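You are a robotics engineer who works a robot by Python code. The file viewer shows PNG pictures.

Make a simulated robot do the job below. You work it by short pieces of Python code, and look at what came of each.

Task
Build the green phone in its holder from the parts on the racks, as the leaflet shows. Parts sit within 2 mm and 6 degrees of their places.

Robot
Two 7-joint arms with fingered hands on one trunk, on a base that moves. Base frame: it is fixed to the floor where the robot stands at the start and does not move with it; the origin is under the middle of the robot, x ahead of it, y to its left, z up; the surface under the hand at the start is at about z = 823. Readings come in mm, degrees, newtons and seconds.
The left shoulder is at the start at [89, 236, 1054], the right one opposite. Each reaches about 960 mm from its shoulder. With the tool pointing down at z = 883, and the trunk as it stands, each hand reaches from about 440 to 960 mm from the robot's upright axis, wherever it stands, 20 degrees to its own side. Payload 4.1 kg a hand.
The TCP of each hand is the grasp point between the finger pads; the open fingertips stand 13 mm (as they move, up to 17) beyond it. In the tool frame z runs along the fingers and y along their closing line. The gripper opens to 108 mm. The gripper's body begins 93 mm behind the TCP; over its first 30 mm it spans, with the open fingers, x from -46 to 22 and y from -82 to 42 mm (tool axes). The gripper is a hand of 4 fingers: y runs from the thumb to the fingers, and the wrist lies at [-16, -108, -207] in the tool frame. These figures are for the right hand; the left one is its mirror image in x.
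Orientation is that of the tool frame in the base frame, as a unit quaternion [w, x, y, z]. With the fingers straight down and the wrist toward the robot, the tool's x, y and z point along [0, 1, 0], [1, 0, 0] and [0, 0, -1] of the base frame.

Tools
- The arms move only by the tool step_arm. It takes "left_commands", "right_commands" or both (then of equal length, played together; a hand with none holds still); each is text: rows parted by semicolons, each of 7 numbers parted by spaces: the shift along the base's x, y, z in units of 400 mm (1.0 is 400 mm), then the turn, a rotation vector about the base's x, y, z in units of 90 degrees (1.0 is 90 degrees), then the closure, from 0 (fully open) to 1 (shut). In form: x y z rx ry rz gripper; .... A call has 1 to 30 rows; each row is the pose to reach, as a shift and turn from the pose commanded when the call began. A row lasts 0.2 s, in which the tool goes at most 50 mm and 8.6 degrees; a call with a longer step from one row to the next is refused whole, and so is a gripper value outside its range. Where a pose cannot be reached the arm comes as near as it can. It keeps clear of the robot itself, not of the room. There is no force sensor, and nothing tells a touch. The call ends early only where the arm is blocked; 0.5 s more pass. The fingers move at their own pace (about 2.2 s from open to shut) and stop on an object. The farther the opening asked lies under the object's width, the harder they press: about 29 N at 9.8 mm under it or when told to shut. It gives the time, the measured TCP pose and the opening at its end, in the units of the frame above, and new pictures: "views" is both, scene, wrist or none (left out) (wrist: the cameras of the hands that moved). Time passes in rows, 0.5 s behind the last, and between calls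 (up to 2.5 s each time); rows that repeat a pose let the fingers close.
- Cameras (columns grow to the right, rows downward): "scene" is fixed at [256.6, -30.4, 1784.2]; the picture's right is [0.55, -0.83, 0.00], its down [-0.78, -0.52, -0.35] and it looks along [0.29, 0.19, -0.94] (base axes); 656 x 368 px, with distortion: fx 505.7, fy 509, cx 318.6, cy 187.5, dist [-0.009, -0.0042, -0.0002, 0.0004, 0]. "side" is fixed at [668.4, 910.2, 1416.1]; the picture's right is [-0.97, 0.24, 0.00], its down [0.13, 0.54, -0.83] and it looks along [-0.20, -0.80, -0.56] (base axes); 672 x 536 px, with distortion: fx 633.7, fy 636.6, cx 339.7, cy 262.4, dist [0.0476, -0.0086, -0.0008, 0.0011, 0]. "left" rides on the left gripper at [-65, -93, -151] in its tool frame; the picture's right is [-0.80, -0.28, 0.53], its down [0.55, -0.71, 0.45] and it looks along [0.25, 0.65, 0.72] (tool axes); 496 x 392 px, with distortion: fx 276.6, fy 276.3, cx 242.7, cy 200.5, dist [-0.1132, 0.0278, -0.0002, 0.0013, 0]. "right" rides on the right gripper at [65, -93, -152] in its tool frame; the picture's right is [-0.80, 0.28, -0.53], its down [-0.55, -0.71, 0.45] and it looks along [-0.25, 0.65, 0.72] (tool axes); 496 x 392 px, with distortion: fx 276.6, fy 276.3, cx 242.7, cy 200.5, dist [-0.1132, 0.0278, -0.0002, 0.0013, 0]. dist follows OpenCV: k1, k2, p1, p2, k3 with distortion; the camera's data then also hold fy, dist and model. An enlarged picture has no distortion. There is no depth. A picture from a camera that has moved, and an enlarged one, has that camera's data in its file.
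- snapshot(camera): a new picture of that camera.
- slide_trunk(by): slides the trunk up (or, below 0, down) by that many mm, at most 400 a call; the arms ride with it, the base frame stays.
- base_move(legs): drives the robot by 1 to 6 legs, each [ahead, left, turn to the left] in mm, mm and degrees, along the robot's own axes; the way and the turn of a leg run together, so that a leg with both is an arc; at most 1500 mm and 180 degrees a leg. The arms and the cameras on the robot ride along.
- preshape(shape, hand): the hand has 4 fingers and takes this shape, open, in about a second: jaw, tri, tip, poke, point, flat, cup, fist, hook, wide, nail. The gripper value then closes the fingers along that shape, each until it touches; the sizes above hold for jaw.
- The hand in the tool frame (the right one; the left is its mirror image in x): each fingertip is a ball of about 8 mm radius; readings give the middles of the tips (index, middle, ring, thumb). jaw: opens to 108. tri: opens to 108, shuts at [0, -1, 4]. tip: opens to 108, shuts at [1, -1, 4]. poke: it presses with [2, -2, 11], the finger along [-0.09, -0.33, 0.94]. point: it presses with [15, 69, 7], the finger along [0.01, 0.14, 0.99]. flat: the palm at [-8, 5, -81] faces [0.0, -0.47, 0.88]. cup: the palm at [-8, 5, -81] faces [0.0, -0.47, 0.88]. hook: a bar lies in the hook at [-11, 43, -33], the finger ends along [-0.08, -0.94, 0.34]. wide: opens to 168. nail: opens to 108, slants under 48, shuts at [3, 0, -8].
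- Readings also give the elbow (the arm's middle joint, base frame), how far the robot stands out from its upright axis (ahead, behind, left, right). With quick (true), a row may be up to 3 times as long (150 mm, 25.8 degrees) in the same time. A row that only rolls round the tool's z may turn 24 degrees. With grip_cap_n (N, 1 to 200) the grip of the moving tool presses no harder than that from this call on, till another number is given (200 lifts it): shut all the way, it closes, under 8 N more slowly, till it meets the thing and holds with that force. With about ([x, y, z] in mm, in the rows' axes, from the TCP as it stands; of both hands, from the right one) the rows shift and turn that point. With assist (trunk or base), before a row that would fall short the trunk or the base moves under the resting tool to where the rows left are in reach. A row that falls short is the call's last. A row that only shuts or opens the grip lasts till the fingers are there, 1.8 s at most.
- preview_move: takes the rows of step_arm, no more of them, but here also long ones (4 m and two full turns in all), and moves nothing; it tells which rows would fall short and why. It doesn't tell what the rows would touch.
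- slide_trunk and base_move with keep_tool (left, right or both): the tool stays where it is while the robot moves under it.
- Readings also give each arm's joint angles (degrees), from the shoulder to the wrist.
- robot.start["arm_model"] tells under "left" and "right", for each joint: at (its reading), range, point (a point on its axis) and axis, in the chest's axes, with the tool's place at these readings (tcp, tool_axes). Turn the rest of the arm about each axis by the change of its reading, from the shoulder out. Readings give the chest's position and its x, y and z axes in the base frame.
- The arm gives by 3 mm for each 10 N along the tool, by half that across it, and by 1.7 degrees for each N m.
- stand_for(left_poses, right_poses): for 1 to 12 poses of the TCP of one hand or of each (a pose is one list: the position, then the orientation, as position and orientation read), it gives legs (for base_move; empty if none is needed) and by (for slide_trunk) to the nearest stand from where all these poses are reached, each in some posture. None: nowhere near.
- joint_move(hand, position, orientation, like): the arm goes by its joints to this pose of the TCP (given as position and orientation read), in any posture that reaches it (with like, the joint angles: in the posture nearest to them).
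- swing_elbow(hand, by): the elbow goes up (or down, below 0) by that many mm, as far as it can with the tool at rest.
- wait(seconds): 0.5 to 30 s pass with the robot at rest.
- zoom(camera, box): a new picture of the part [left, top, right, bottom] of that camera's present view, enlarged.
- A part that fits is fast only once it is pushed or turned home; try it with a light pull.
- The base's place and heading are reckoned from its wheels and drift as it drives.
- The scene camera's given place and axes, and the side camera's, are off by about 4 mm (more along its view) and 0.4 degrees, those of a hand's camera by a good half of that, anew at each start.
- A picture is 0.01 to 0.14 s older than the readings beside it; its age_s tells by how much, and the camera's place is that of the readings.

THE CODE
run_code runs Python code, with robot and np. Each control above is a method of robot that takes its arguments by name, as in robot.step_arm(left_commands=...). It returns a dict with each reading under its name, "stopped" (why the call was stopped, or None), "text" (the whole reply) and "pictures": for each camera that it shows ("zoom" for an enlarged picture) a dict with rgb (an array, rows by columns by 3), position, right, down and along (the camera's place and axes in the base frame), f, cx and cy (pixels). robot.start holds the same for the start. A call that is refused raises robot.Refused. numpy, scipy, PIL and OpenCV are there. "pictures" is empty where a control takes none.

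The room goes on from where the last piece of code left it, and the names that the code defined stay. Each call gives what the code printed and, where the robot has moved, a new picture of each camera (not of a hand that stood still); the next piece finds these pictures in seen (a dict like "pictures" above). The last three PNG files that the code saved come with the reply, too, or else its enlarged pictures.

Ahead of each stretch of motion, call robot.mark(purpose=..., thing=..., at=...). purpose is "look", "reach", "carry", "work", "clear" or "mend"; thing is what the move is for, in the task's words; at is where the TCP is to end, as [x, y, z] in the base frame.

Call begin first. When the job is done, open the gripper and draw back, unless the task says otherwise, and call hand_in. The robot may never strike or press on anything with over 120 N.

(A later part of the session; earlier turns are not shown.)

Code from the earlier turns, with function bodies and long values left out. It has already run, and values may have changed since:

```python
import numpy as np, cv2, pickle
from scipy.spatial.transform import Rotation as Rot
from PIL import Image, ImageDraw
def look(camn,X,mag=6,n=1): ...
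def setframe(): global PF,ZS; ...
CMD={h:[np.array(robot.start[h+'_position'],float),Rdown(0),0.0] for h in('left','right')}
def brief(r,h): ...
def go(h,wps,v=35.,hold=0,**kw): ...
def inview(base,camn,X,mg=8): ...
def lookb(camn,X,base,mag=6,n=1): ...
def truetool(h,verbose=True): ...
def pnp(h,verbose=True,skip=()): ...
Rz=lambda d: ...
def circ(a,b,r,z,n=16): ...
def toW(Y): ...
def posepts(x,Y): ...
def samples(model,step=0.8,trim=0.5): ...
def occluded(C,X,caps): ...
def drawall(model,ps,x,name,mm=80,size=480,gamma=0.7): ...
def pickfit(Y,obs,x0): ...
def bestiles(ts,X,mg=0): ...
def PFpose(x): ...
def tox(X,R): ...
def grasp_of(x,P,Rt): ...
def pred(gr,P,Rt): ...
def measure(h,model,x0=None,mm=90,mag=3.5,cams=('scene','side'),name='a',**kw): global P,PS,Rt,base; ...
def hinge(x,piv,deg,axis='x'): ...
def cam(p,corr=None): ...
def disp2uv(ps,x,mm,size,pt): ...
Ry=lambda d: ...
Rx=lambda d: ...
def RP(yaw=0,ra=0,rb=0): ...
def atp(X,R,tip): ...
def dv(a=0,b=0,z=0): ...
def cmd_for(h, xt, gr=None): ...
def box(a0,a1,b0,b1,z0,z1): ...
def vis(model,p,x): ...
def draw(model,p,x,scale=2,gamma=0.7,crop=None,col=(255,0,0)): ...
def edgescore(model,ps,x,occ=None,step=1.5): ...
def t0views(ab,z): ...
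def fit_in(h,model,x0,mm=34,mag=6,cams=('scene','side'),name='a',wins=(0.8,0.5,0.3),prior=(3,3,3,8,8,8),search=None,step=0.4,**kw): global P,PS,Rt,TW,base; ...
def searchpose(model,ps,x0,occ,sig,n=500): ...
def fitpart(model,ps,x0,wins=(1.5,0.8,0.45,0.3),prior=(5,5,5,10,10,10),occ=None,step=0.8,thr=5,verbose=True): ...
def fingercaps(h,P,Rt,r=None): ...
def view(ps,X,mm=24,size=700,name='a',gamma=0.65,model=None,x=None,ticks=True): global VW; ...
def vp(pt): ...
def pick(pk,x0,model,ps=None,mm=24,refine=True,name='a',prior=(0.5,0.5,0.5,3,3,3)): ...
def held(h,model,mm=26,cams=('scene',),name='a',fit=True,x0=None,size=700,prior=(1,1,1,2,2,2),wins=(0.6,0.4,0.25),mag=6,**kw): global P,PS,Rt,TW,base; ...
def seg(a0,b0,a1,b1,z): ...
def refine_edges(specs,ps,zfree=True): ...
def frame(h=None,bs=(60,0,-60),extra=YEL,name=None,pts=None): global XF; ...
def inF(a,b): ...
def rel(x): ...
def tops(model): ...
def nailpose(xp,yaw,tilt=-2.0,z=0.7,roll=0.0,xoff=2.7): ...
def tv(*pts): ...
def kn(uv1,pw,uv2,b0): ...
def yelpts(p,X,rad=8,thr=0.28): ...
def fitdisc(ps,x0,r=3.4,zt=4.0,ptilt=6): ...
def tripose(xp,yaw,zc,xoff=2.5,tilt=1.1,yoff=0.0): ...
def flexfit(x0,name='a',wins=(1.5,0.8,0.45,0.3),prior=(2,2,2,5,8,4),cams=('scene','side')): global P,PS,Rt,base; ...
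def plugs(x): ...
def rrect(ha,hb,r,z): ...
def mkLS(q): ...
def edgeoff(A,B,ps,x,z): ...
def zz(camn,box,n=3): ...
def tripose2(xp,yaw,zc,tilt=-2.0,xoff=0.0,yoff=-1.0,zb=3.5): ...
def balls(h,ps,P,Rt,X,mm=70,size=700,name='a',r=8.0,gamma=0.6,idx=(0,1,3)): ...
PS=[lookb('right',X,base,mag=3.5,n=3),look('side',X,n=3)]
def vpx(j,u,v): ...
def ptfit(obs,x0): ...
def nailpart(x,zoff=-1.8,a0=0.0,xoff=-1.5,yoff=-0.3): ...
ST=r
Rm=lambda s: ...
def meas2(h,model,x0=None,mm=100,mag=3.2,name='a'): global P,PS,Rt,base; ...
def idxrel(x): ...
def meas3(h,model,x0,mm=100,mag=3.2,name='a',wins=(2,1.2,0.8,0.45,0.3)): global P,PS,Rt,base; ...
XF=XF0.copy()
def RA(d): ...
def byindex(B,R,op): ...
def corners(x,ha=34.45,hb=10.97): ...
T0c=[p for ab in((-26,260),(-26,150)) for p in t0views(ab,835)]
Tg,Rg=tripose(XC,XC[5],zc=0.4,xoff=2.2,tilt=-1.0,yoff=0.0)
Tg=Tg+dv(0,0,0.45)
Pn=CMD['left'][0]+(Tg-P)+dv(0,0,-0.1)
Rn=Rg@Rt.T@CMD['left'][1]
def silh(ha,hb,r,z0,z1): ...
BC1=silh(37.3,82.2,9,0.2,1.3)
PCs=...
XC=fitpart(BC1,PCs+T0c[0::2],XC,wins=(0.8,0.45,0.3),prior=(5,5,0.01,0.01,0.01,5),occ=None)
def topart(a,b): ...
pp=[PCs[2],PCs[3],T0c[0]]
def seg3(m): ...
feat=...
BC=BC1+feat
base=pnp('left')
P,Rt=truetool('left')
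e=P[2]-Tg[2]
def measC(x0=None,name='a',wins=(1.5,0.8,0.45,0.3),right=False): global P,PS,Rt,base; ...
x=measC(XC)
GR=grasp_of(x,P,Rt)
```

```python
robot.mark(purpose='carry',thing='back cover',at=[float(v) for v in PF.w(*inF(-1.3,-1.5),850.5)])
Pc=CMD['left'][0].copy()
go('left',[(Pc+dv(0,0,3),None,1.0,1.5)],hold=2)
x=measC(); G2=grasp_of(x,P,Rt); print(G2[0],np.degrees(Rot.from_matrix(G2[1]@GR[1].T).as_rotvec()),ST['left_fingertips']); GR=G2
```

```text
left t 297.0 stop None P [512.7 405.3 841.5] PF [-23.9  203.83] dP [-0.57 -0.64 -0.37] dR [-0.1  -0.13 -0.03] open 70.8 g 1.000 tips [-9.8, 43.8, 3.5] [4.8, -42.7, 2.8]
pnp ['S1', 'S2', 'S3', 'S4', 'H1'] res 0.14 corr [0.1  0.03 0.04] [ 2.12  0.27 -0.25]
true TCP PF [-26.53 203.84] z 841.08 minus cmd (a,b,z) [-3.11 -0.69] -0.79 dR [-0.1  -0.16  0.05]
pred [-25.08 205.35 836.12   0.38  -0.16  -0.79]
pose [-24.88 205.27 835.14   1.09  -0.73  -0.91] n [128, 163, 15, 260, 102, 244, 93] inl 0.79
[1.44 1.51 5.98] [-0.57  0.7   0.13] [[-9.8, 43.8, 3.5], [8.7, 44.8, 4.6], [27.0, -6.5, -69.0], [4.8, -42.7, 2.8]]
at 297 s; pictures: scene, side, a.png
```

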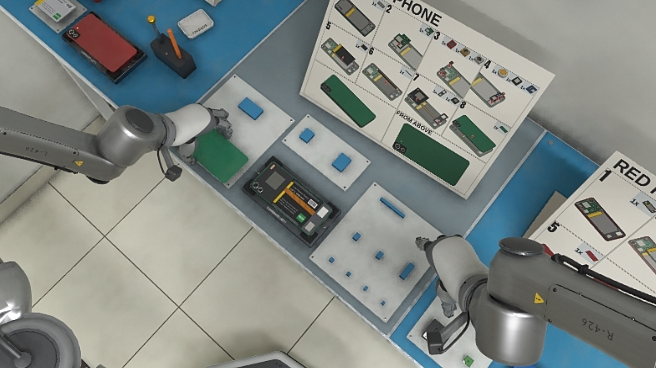

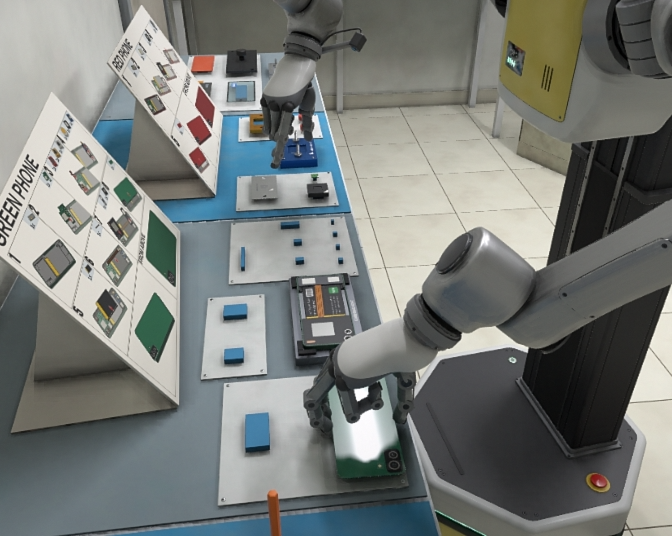

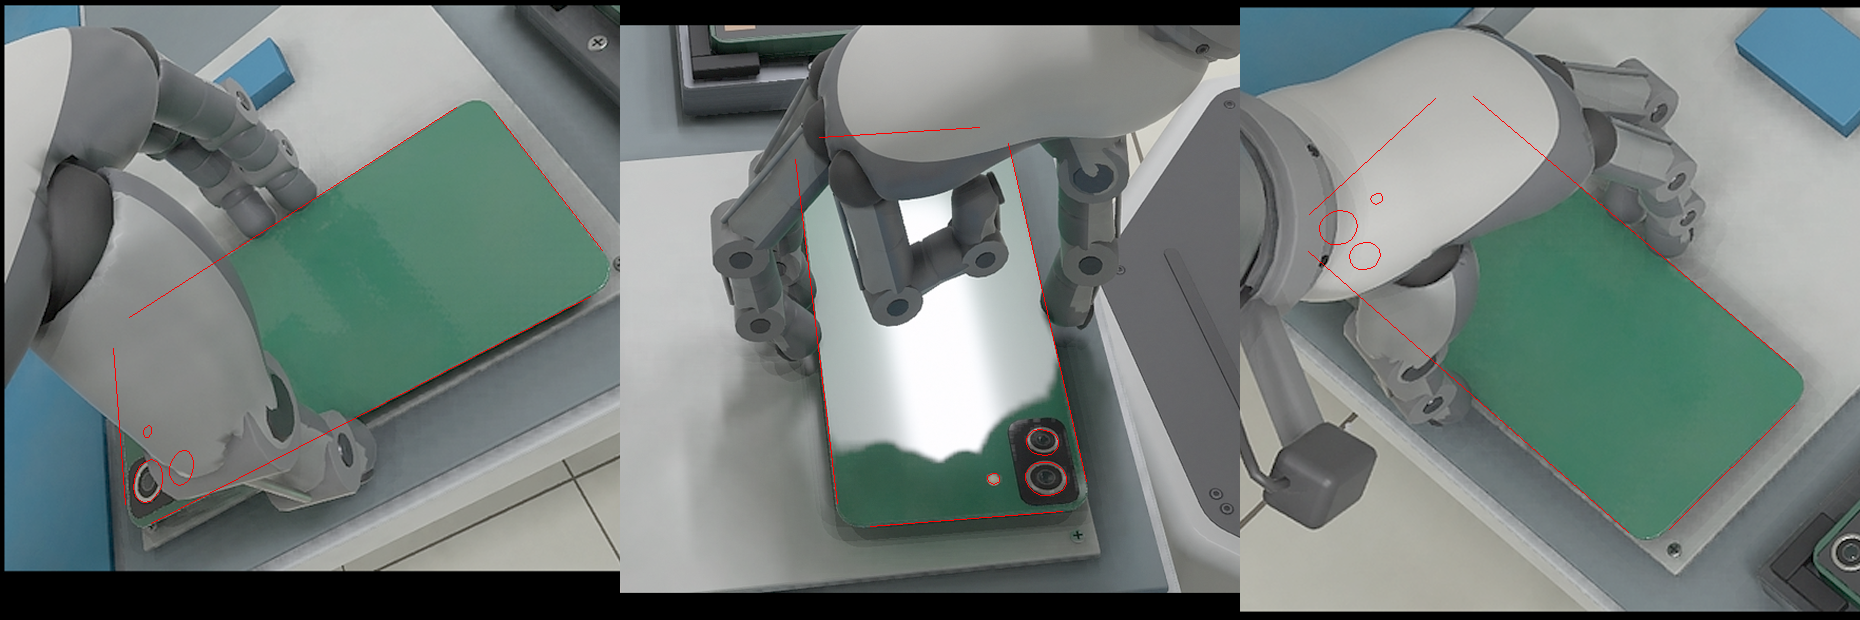

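```python
r=robot.wait(seconds=1.5); ST=r; brief(r,'left')
x=measC(); G2=grasp_of(x,P,Rt); print(G2[0],np.degrees(Rot.from_matrix(G2[1]@GR[1].T).as_rotvec()),ST['left_fingertips'])
```

```text
left t 298.5 stop None P [511.7 404.8 844.5] PF [-24.83 203.2 ] dP [-1.57 -1.14  2.63] dR [-0.1  -0.13 -0.03] open 70.8 g 1.000 tips [-9.8, 43.8, 3.5] [4.8, -42.7, 2.8]
pnp ['S00', 'S1', 'S2', 'S3', 'S4', 'H1'] res 0.21 corr [ 0.19  0.11 -0.01] [ 1.11  0.34 -0.3 ]
true TCP PF [-26.38 204.19] z 841.97 minus cmd (a,b,z) [-2.97 -0.34] 0.09 dR [-0.03 -0.15  0.02]
pred [-24.74 205.63 836.03   1.16  -0.7   -0.95]
pose [-24.72 205.64 835.91   1.06  -0.74  -0.98] n [123, 161, 15, 260, 103, 242, 93] inl 0.81
[1.44 1.53 6.09] [-0.04 -0.1   0.03] [[-9.8, 43.8, 3.5], [8.7, 44.8, 4.6], [27.0, -6.5, -69.0], [4.8, -42.7, 2.8]]
at 299 s; pictures: scene, side, a.png
```

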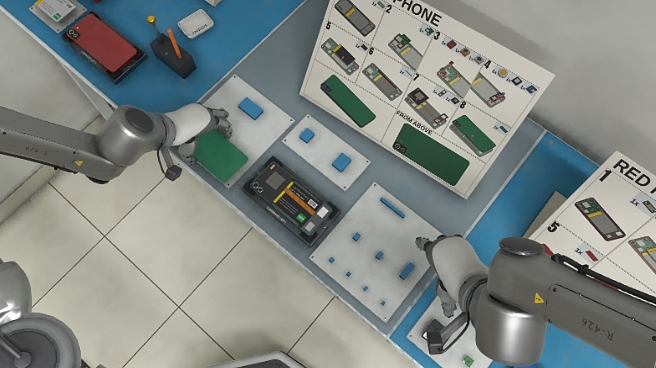

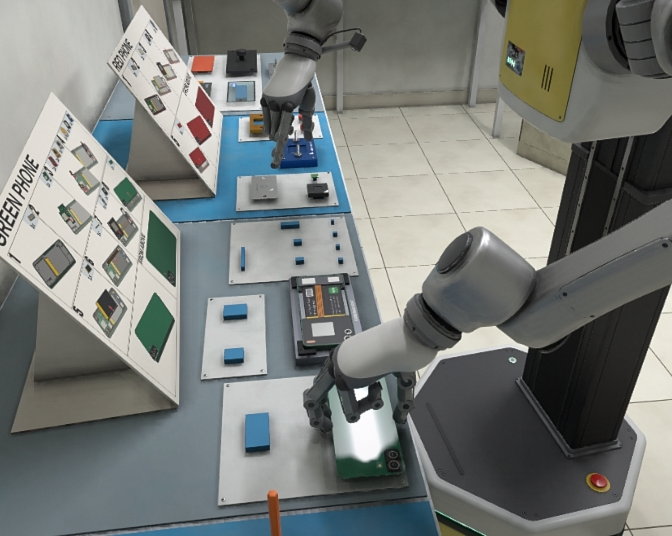

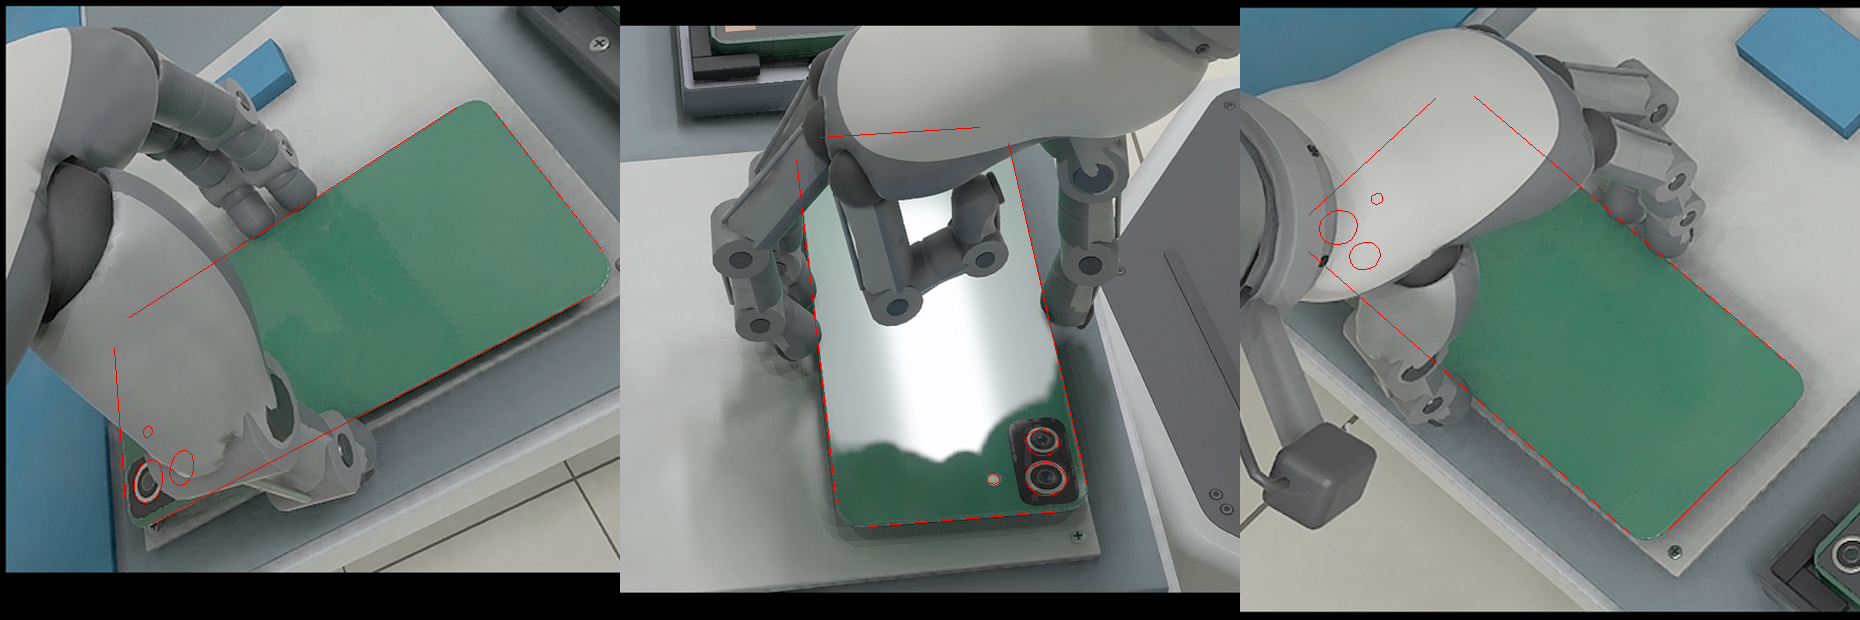

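```python
GR=G2
xt=[*inF(0,0),852.0,0,0,XF[5]]
Pn,Rn=cmd_for('left',xt)
Pc,Rc=CMD['left'][0].copy(),CMD['left'][1].copy()
d=Pn-Pc; d[2]=0; top=Pn[2]+9
def at(s,z): q=Pc+d*s; q[2]=z; return q
wps=[(at(0,Pc[2]+6),Rc,1.0,6),(at(0.03,Pc[2]+16),Rn,1.0,12),(at(0.11,top),Rn,1.0,20),(at(0.88,top),Rn,1.0,28),(at(0.97,top-3),Rn,1.0,20),(Pn,Rn,1.0,5)]
go('left',wps,hold=1)
x=measC(right=True); G2=grasp_of(x,P,Rt); print(G2[0],np.degrees(Rot.from_matrix(G2[1]@GR[1].T).as_rotvec())); print(rel(x))
```

```text
left t 301.3 stop None P [511.7 199.  859.3] PF [ 1.22 -0.94] dP [-0.39  0.45  1.29] dR [ 0.03  0.26 -0.37] open 70.8 g 1.000 tips [-9.8, 43.8, 3.5] [4.8, -42.7, 2.8]
pnp ['H2', 'S5', 'S6', 'S7', 'S9', 'tx2', 'tx3', 'pc2'] res 0.17 corr [ 0.24  0.13 -0.02] [ 0.26 -0.59 -1.05]
true TCP PF [-1.05 -1.62] z 859.36 minus cmd (a,b,z) [-2.71 -0.28] 1.35 dR [ 0.18  0.21 -0.22]
pred [  0.48  -0.24 853.25   0.16   0.39  -0.15]
pose [  0.38  -0.31 852.98  -0.23   0.75  -0.31] n [124, 161, 17, 101, 17, 233, 57, 235] inl 0.93
[1.39 1.43 6.37] [ 0.37 -0.39  0.16]
[ 0.12  0.01 14.58 -0.23  0.75 -0.4 ]
at 301 s; pictures: scene, left, side, a.png
```

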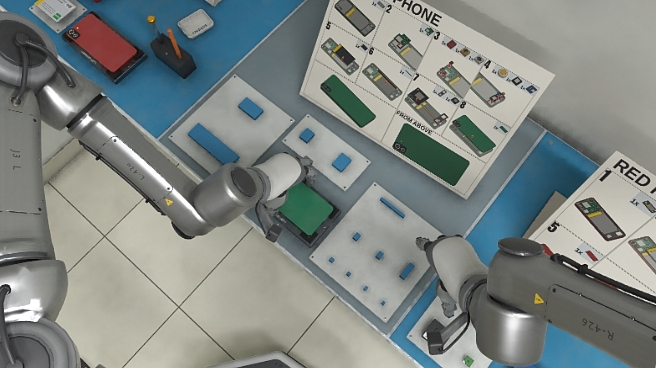

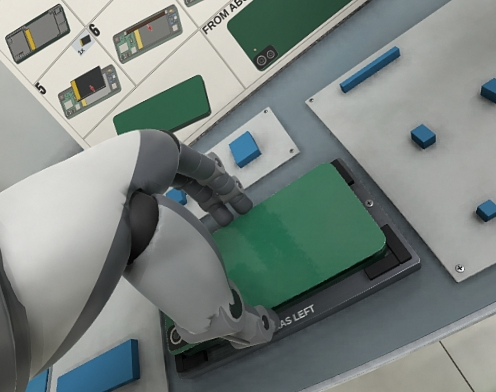

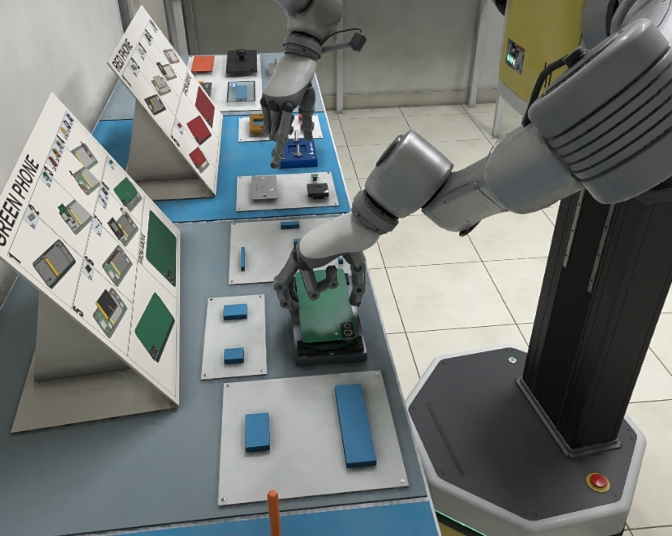

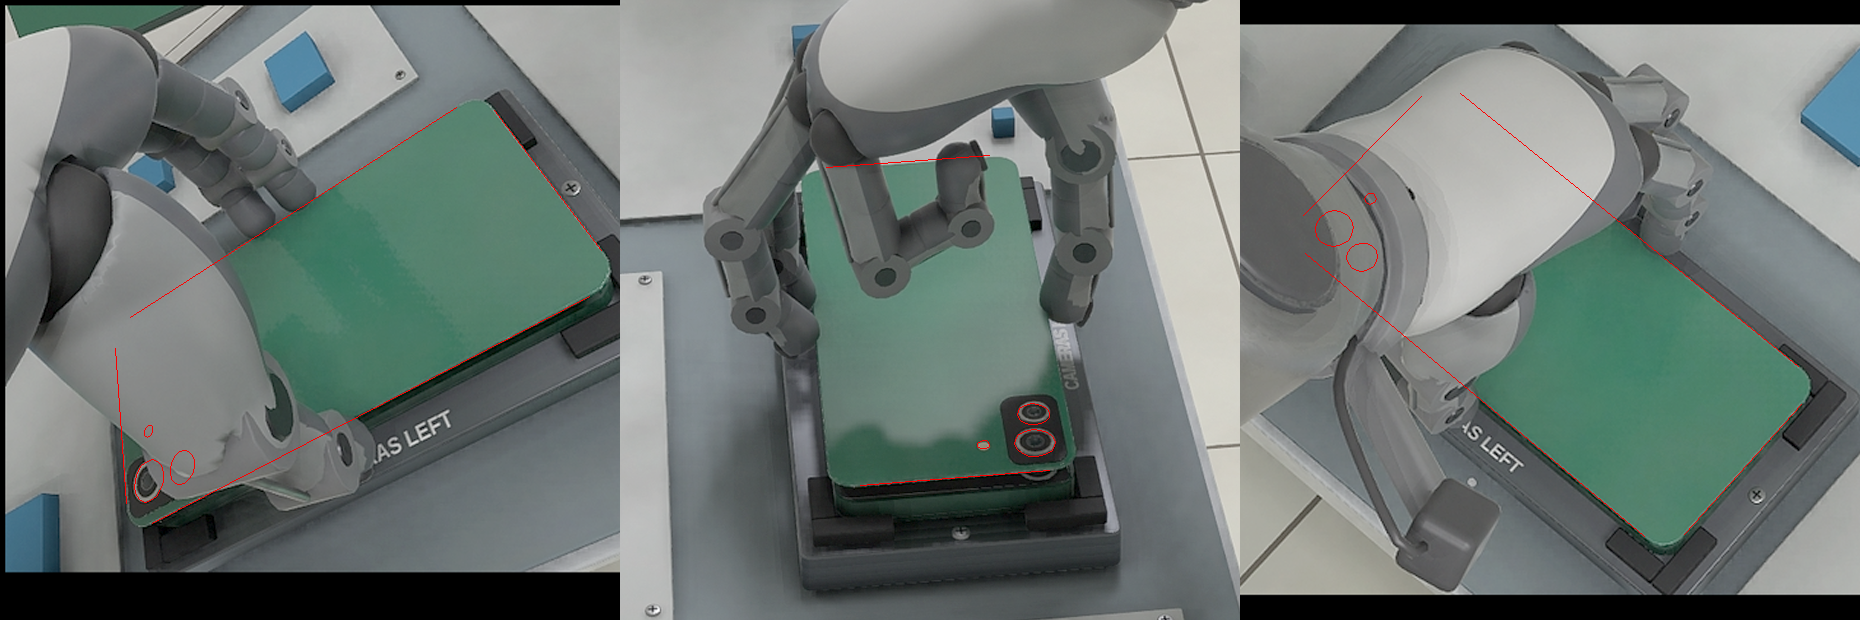

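```python
GR=G2
xt=[*inF(-0.1,0),847.8,0,0,XF[5]]
Pn,Rn=cmd_for('left',xt); Pn=Pn+dv(0,0,0.6)
go('left',[(Pn,Rn,1.0,2.5)],hold=1)
x=measC(right=True); G2=grasp_of(x,P,Rt); print(G2[0],np.degrees(Rot.from_matrix(G2[1]@GR[1].T).as_rotvec())); print(rel(x))
```

```text
left t 302.1 stop None P [510.1 198.8 854.4] PF [-0.34 -1.34] dP [-1.7   0.26  0.99] dR [-0.08 -0.02 -0.11] open 70.8 g 1.000 tips [-9.8, 43.8, 3.5] [4.8, -42.7, 2.8]
pnp ['H2', 'S5', 'S6', 'S7', 'S9', 'tx3', 'pc2'] res 0.15 corr [ 0.24 -0.   -0.08] [-0.9  -2.37 -0.04]
true TCP PF [-1.34 -1.73] z 853.59 minus cmd (a,b,z) [-2.72 -0.35] 0.18 dR [-0.04  0.13 -0.05]
pred [  0.16  -0.4  847.23  -0.21  -0.11   0.25]
pose [  0.2   -0.36 847.4   -0.16   0.1    0.3 ] n [124, 160, 18, 98, 8, 232, 64, 234] inl 0.87
[1.42 1.47 6.2 ] [ 0.22  0.06 -0.05]
[-0.06 -0.05  9.   -0.16  0.1   0.21]
at 302 s; pictures: scene, left, side, a.png
```

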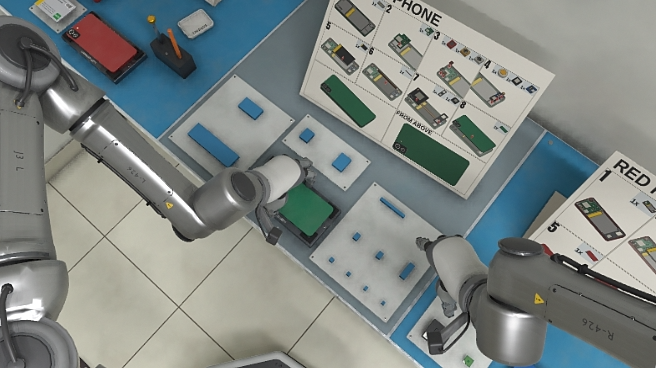

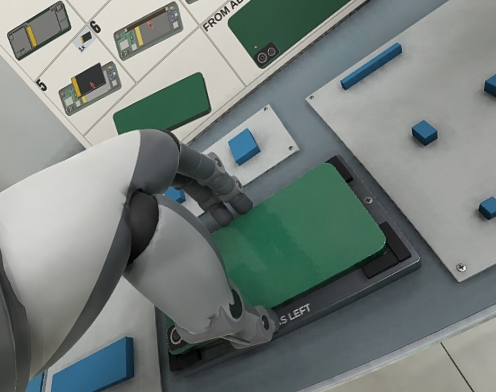

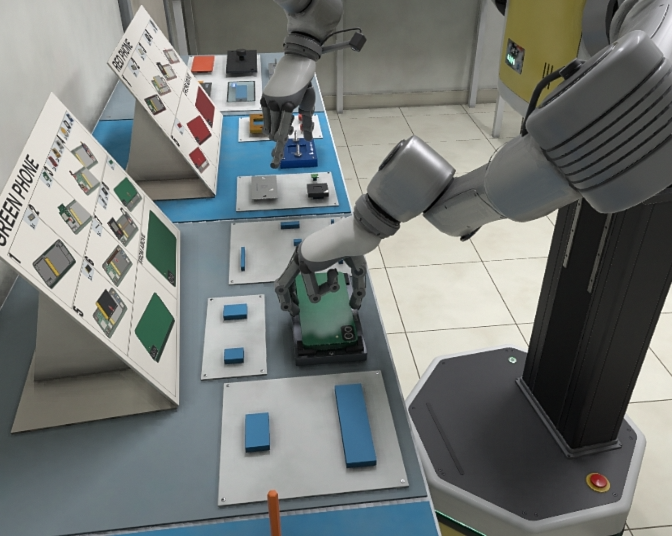

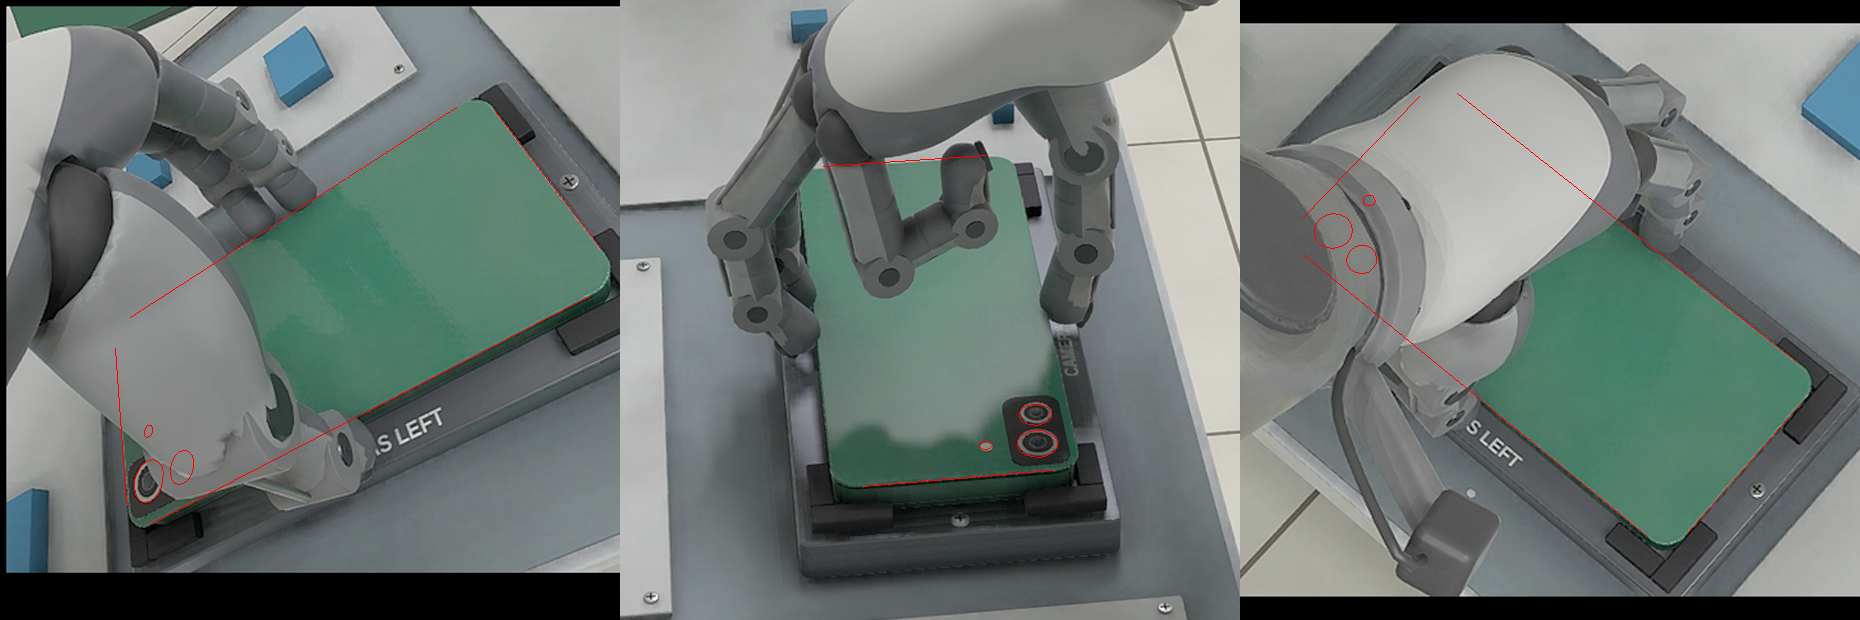

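```python
GR=G2
Pc,Rc=CMD['left'][0].copy(),CMD['left'][1].copy()
go('left',[(Pc+dv(0,0,-2.1),Rz(-0.12)@Rc,1.0,1.1)],hold=1)
x=measC(right=True); G2=grasp_of(x,P,Rt); print(G2[0],np.degrees(Rot.from_matrix(G2[1]@GR[1].T).as_rotvec())); print(rel(x))
```

```text
left t 302.8 stop None P [511.  198.2 851.7] PF [ 0.63 -1.82] dP [-0.8  -0.34  0.39] dR [-0.08 -0.02  0.01] open 70.8 g 1.000 tips [-9.8, 43.8, 3.5] [4.8, -42.7, 2.8]
pnp ['H2', 'S5', 'S6', 'S7', 'S9', 'tx3', 'pc2'] res 0.17 corr [ 0.05  0.1  -0.06] [ 0.06 -1.18 -0.49]
true TCP PF [-0.98 -1.65] z 852.28 minus cmd (a,b,z) [-2.35 -0.27] 0.97 dR [ 0.07 -0.01  0.04]
pred [  0.58  -0.27 846.1   -0.04  -0.02   0.27]
pose [  0.49  -0.24 846.27  -0.03   0.15   0.3 ] n [124, 156, 19, 99, 11, 233, 68, 235] inl 0.85
[1.46 1.38 6.02] [ 0.17  0.01 -0.03]
[ 0.23  0.08  7.87 -0.03  0.15  0.21]
at 303 s; pictures: scene, side, a.png
```

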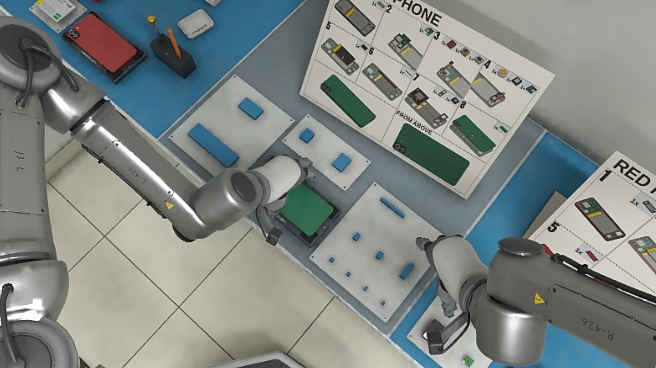

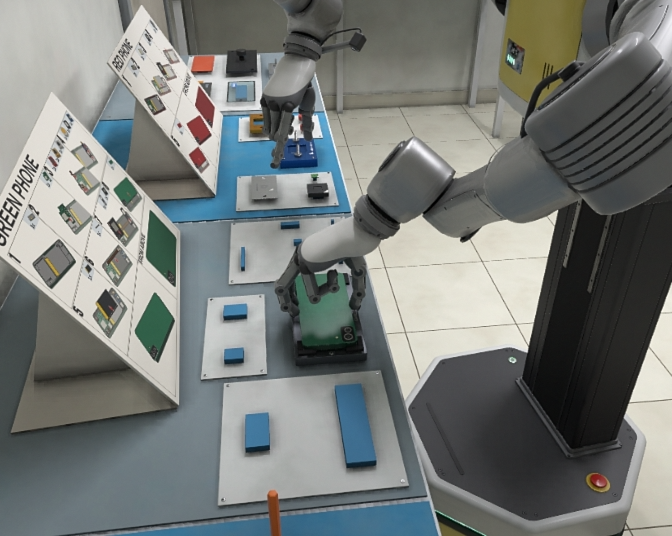

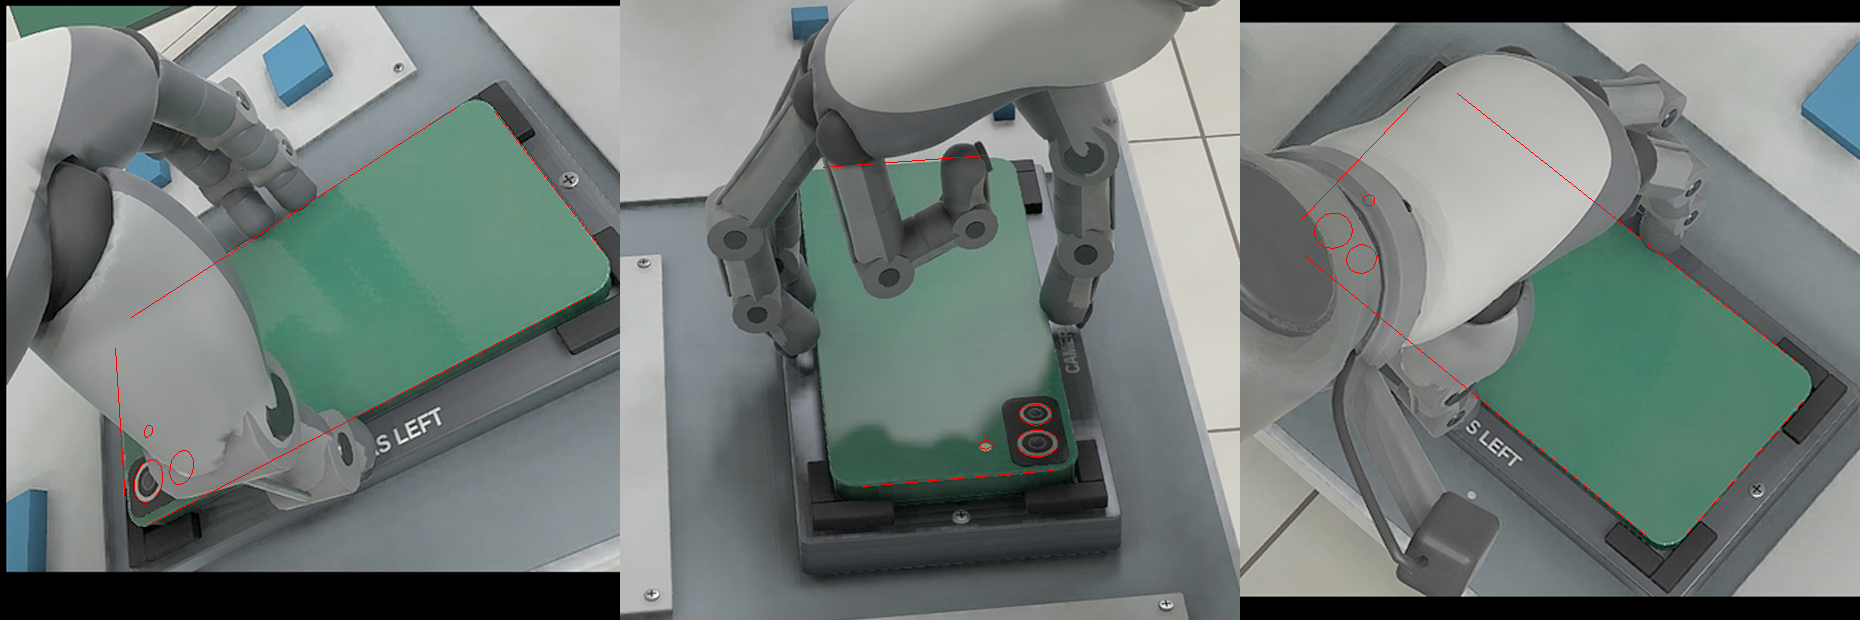

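```python
GR=G2
Pc,Rc=CMD['left'][0].copy(),CMD['left'][1].copy()
robot.mark(purpose='clear',thing='back cover',at=[float(v) for v in Pc+dv(0,0,14)])
go('left',[(Pc+dv(-0.15,0,-0.4),Rc,1.0),(None,None,None)],grip_cap_n=2.5)
go('left',[(None,None,0.24),(None,None,None),(Pc+dv(0,0,14),None,None,5)])
x=measC(x0=[*inF(0.1,0),845.7,0,0,XF[5]+0.2],right=True); print(rel(x))
```

```text
left t 303.7 stop None P [511.7 197.2 852.6] PF [ 1.45 -2.73] dP [ 0.05 -1.36  1.69] dR [-0.07  0.14 -0.15] open 70.9 g 1.000 tips [-8.3, 43.8, 3.5] [4.8, -42.7, 2.8]
left t 305.9 stop None P [510.1 198.3 867.8] PF [-0.28 -1.84] dP [-1.7  -0.24  2.49] dR [-0.09 -0.18  0.01] open 81.2 g 0.240 tips [-8.5, 48.3, 4.3] [5.9, -48.7, 3.4]
pnp ['H2', 'S3', 'S5', 'S6', 'S7', 'S9', 'tx2', 'tx3', 'pc2'] res 0.13 corr [ 0.09  0.11 -0.09] [ 0.84 -0.69 -0.37]
true TCP PF [-1.18 -1.35] z 865.65 minus cmd (a,b,z) [-2.56  0.04] 0.34 dR [-0.02 -0.1   0.05]
pred [  0.36  -0.31 845.7    0.     0.     0.29]
pose [  0.41  -0.15 845.77  -0.04   0.02   0.38] n [136, 167, 6, 95, 2, 258, 85, 248] inl 0.92
[ 0.15  0.16  7.37 -0.04  0.02  0.29]
at 306 s; pictures: scene, left, side, a.png
```

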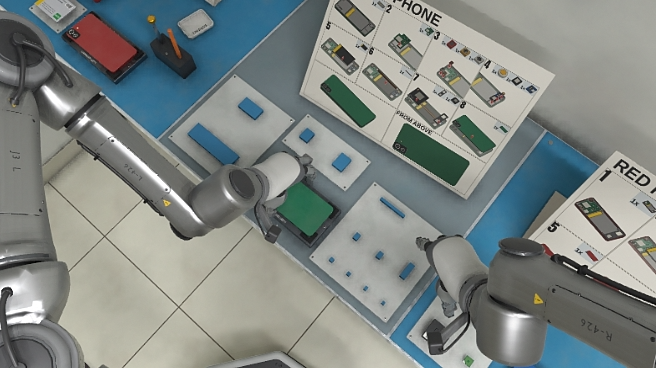

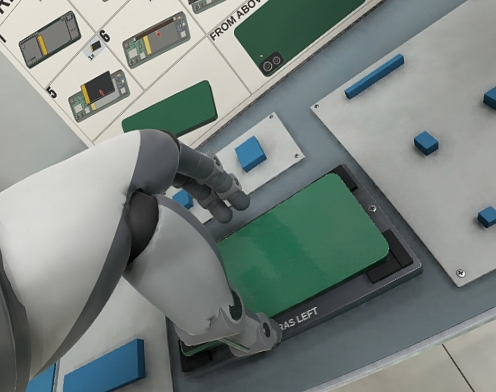

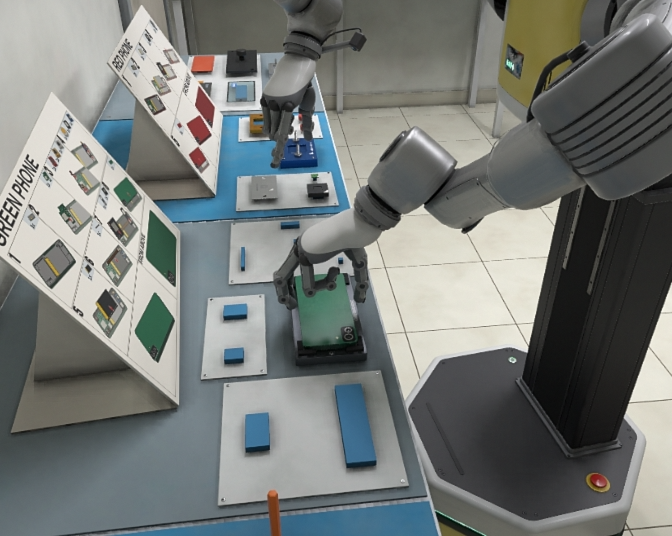

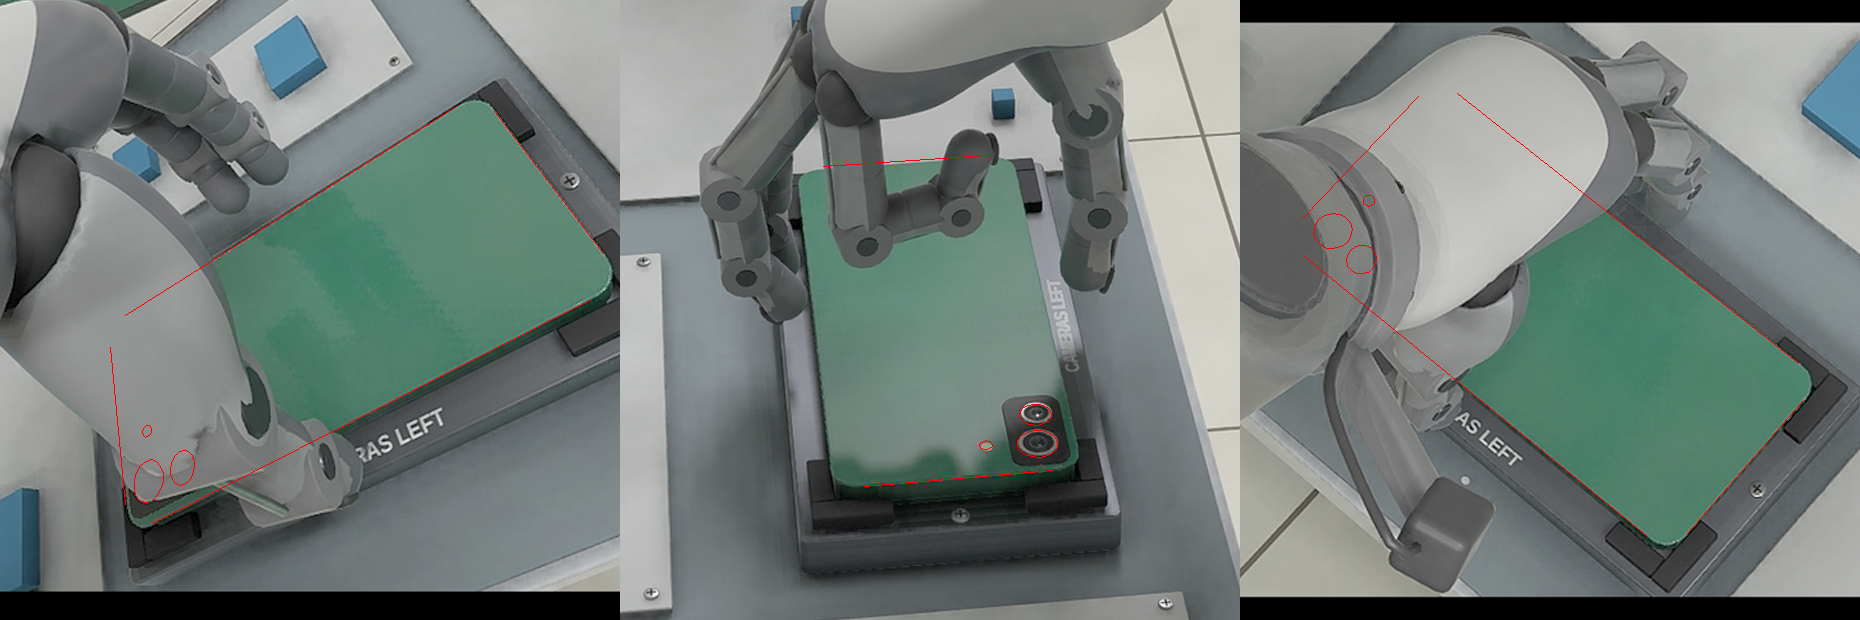

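```python
XB=x.copy()
Pc,Rc=CMD['left'][0].copy(),CMD['left'][1].copy()
dn=Pc+dv(1.2,0,0); dn[2]=847.3+14.0-0.2
robot.mark(purpose='work',thing='back cover',at=[float(v) for v in dn])
go('left',[(None,None,0.8),(dn,None,None,3),(dn+dv(0,0,-7),None,None,1.8)],hold=2,grip_cap_n=200)
x=measC(x0=XB,right=True); print(rel(x),ST['left_fingertips'])
```

```text
left t 309.6 stop None P [512.  198.3 861.5] PF [ 1.61 -1.6 ] dP [-0.99 -0.09  7.4 ] dR [ 0.01  0.22 -0.15] open 21.0 g 0.800 tips [-8.6, 18.0, 3.4] [0.7, -19.5, 3.1]
pnp ['H2', 'S5', 'S6', 'S7', 'S9', 'tx1', 'tx2', 'tx3', 'pc2'] res 0.16 corr [ 0.16  0.1  -0.07] [ 1.61 -0.84 -0.46]
true TCP PF [ 0.11 -2.55] z 860.44 minus cmd (a,b,z) [-2.47 -1.17] 6.34 dR [ 0.02  0.28 -0.15]
pred [  0.41  -0.15 845.77  -0.04   0.02   0.38]
pose [  0.17  -0.27 845.79   0.01  -0.1    0.43] n [130, 143, 178, 95, 8, 260, 76, 232] inl 0.91
[-0.09  0.04  7.39  0.01 -0.1   0.34] [[-8.6, 18.0, 3.4], [9.7, 18.4, 3.7], [26.6, -7.8, -60.1], [0.7, -19.5, 3.1]]
at 310 s; pictures: scene, left, side, a.png
```

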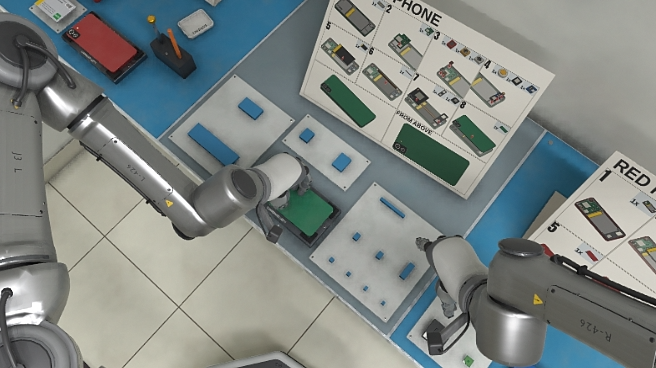

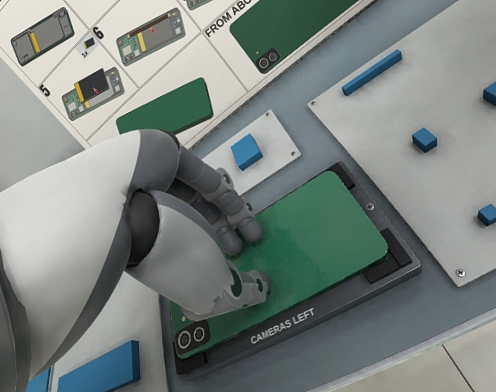

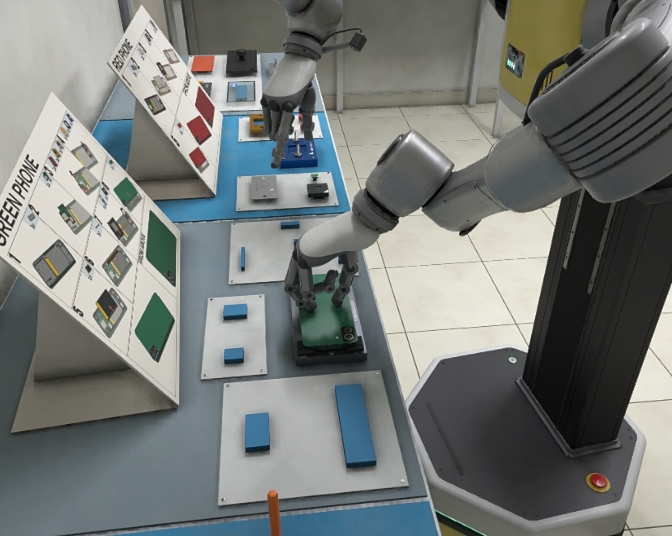

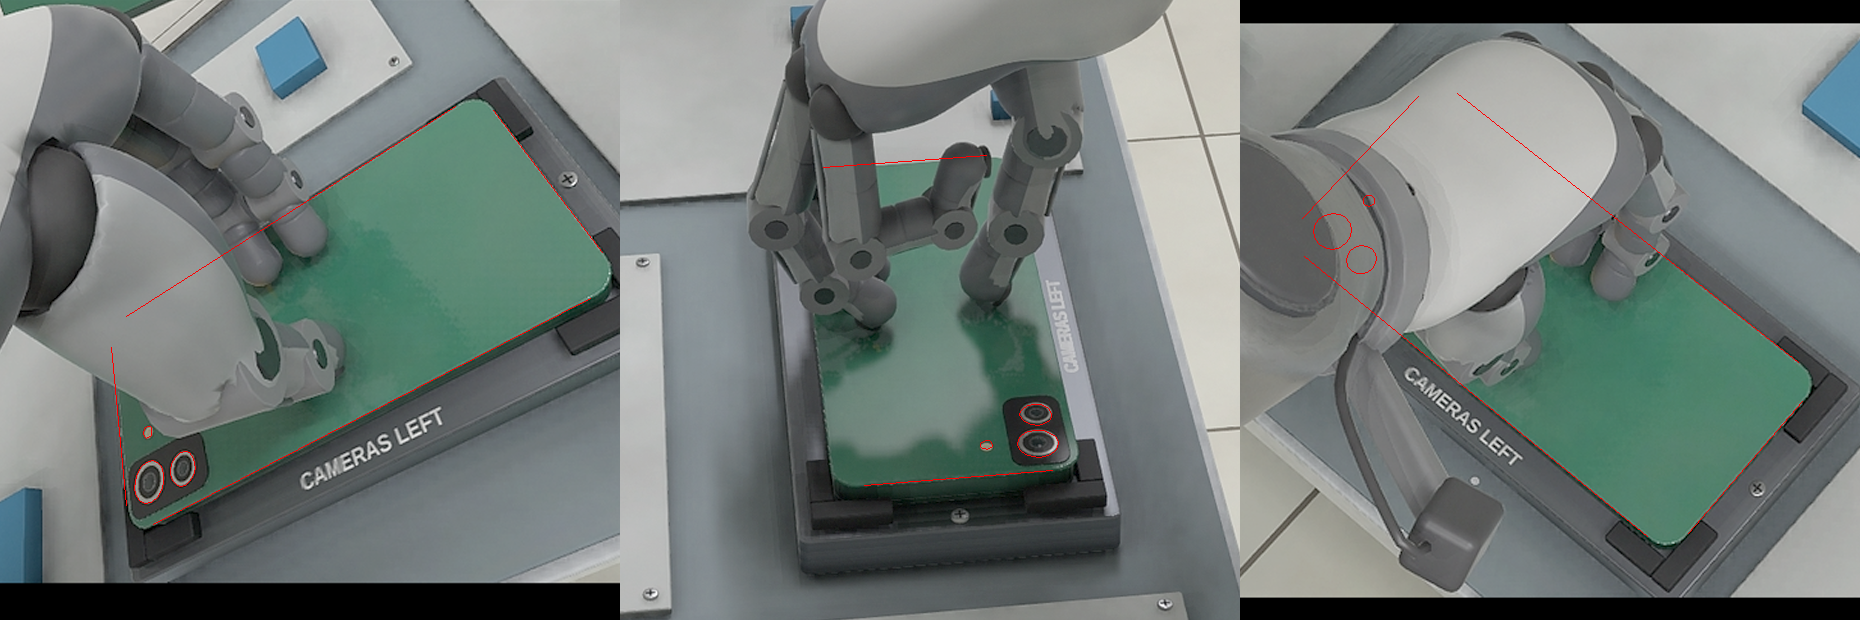

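```python
X1=x.copy()
bR=pnp('right',verbose=False)
ims=[]
for p,X in((look('side',PF.w(0,82,843),n=4),PF.w(10,82,843)),(lookb('right',PF.w(-10,-82,843),bR,mag=6,n=4),PF.w(-10,-82,843)),(lookb('left',PF.w(-37,-45,843),base,mag=6,n=3),PF.w(-37,-45,843))):
    view([p],X,mm=45,size=620,name='b',gamma=0.5); ims.append(np.array(Image.open('b.png')))
Image.fromarray(np.hstack(ims)).save('b.png')
Pc=CMD['left'][0].copy()
go('left',[(Pc+dv(0,0,4.6),None,None,2.5),(Pc+dv(0,-4,4.6),None,None,1.4)],hold=1)
x=measC(x0=X1,right=True,wins=(3,1.5,0.8,0.45,0.3)); print(rel(X1),rel(x),ST['left_fingertips'])
```

```text
left t 311.0 stop None P [511.3 193.4 861.5] PF [ 1.53 -6.55] dP [-1.18 -1.02  2.8 ] dR [ 0.08 -0.03 -0.15] open 22.7 g 0.800 tips [-8.6, 18.0, 3.4] [1.0, -19.7, 3.4]
pnp ['H2', 'S5', 'S6', 'S7', 'S9', 'tx1', 'tx2', 'tx3', 'pc2'] res 0.16 corr [ 0.12  0.19 -0.09] [ 0.69 -0.25 -0.49]
true TCP PF [-0.14 -5.37] z 860.73 minus cmd (a,b,z) [-2.72  0.01] 2.03 dR [0.09 0.05 0.01]
pred [  0.17  -0.27 845.79   0.01  -0.1    0.43]
pose [  0.07  -0.25 845.88  -0.09   0.08   0.43] n [131, 140, 180, 97, 7, 244, 71, 227] inl 0.90
[-0.09  0.04  7.39  0.01 -0.1   0.34] [-0.19  0.07  7.48 -0.09  0.08  0.35] [[-8.6, 18.0, 3.4], [9.7, 18.4, 3.7], [26.6, -7.8, -60.1], [1.0, -19.7, 3.4]]
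at 311 s; pictures: scene, side, b.png, a.png
```

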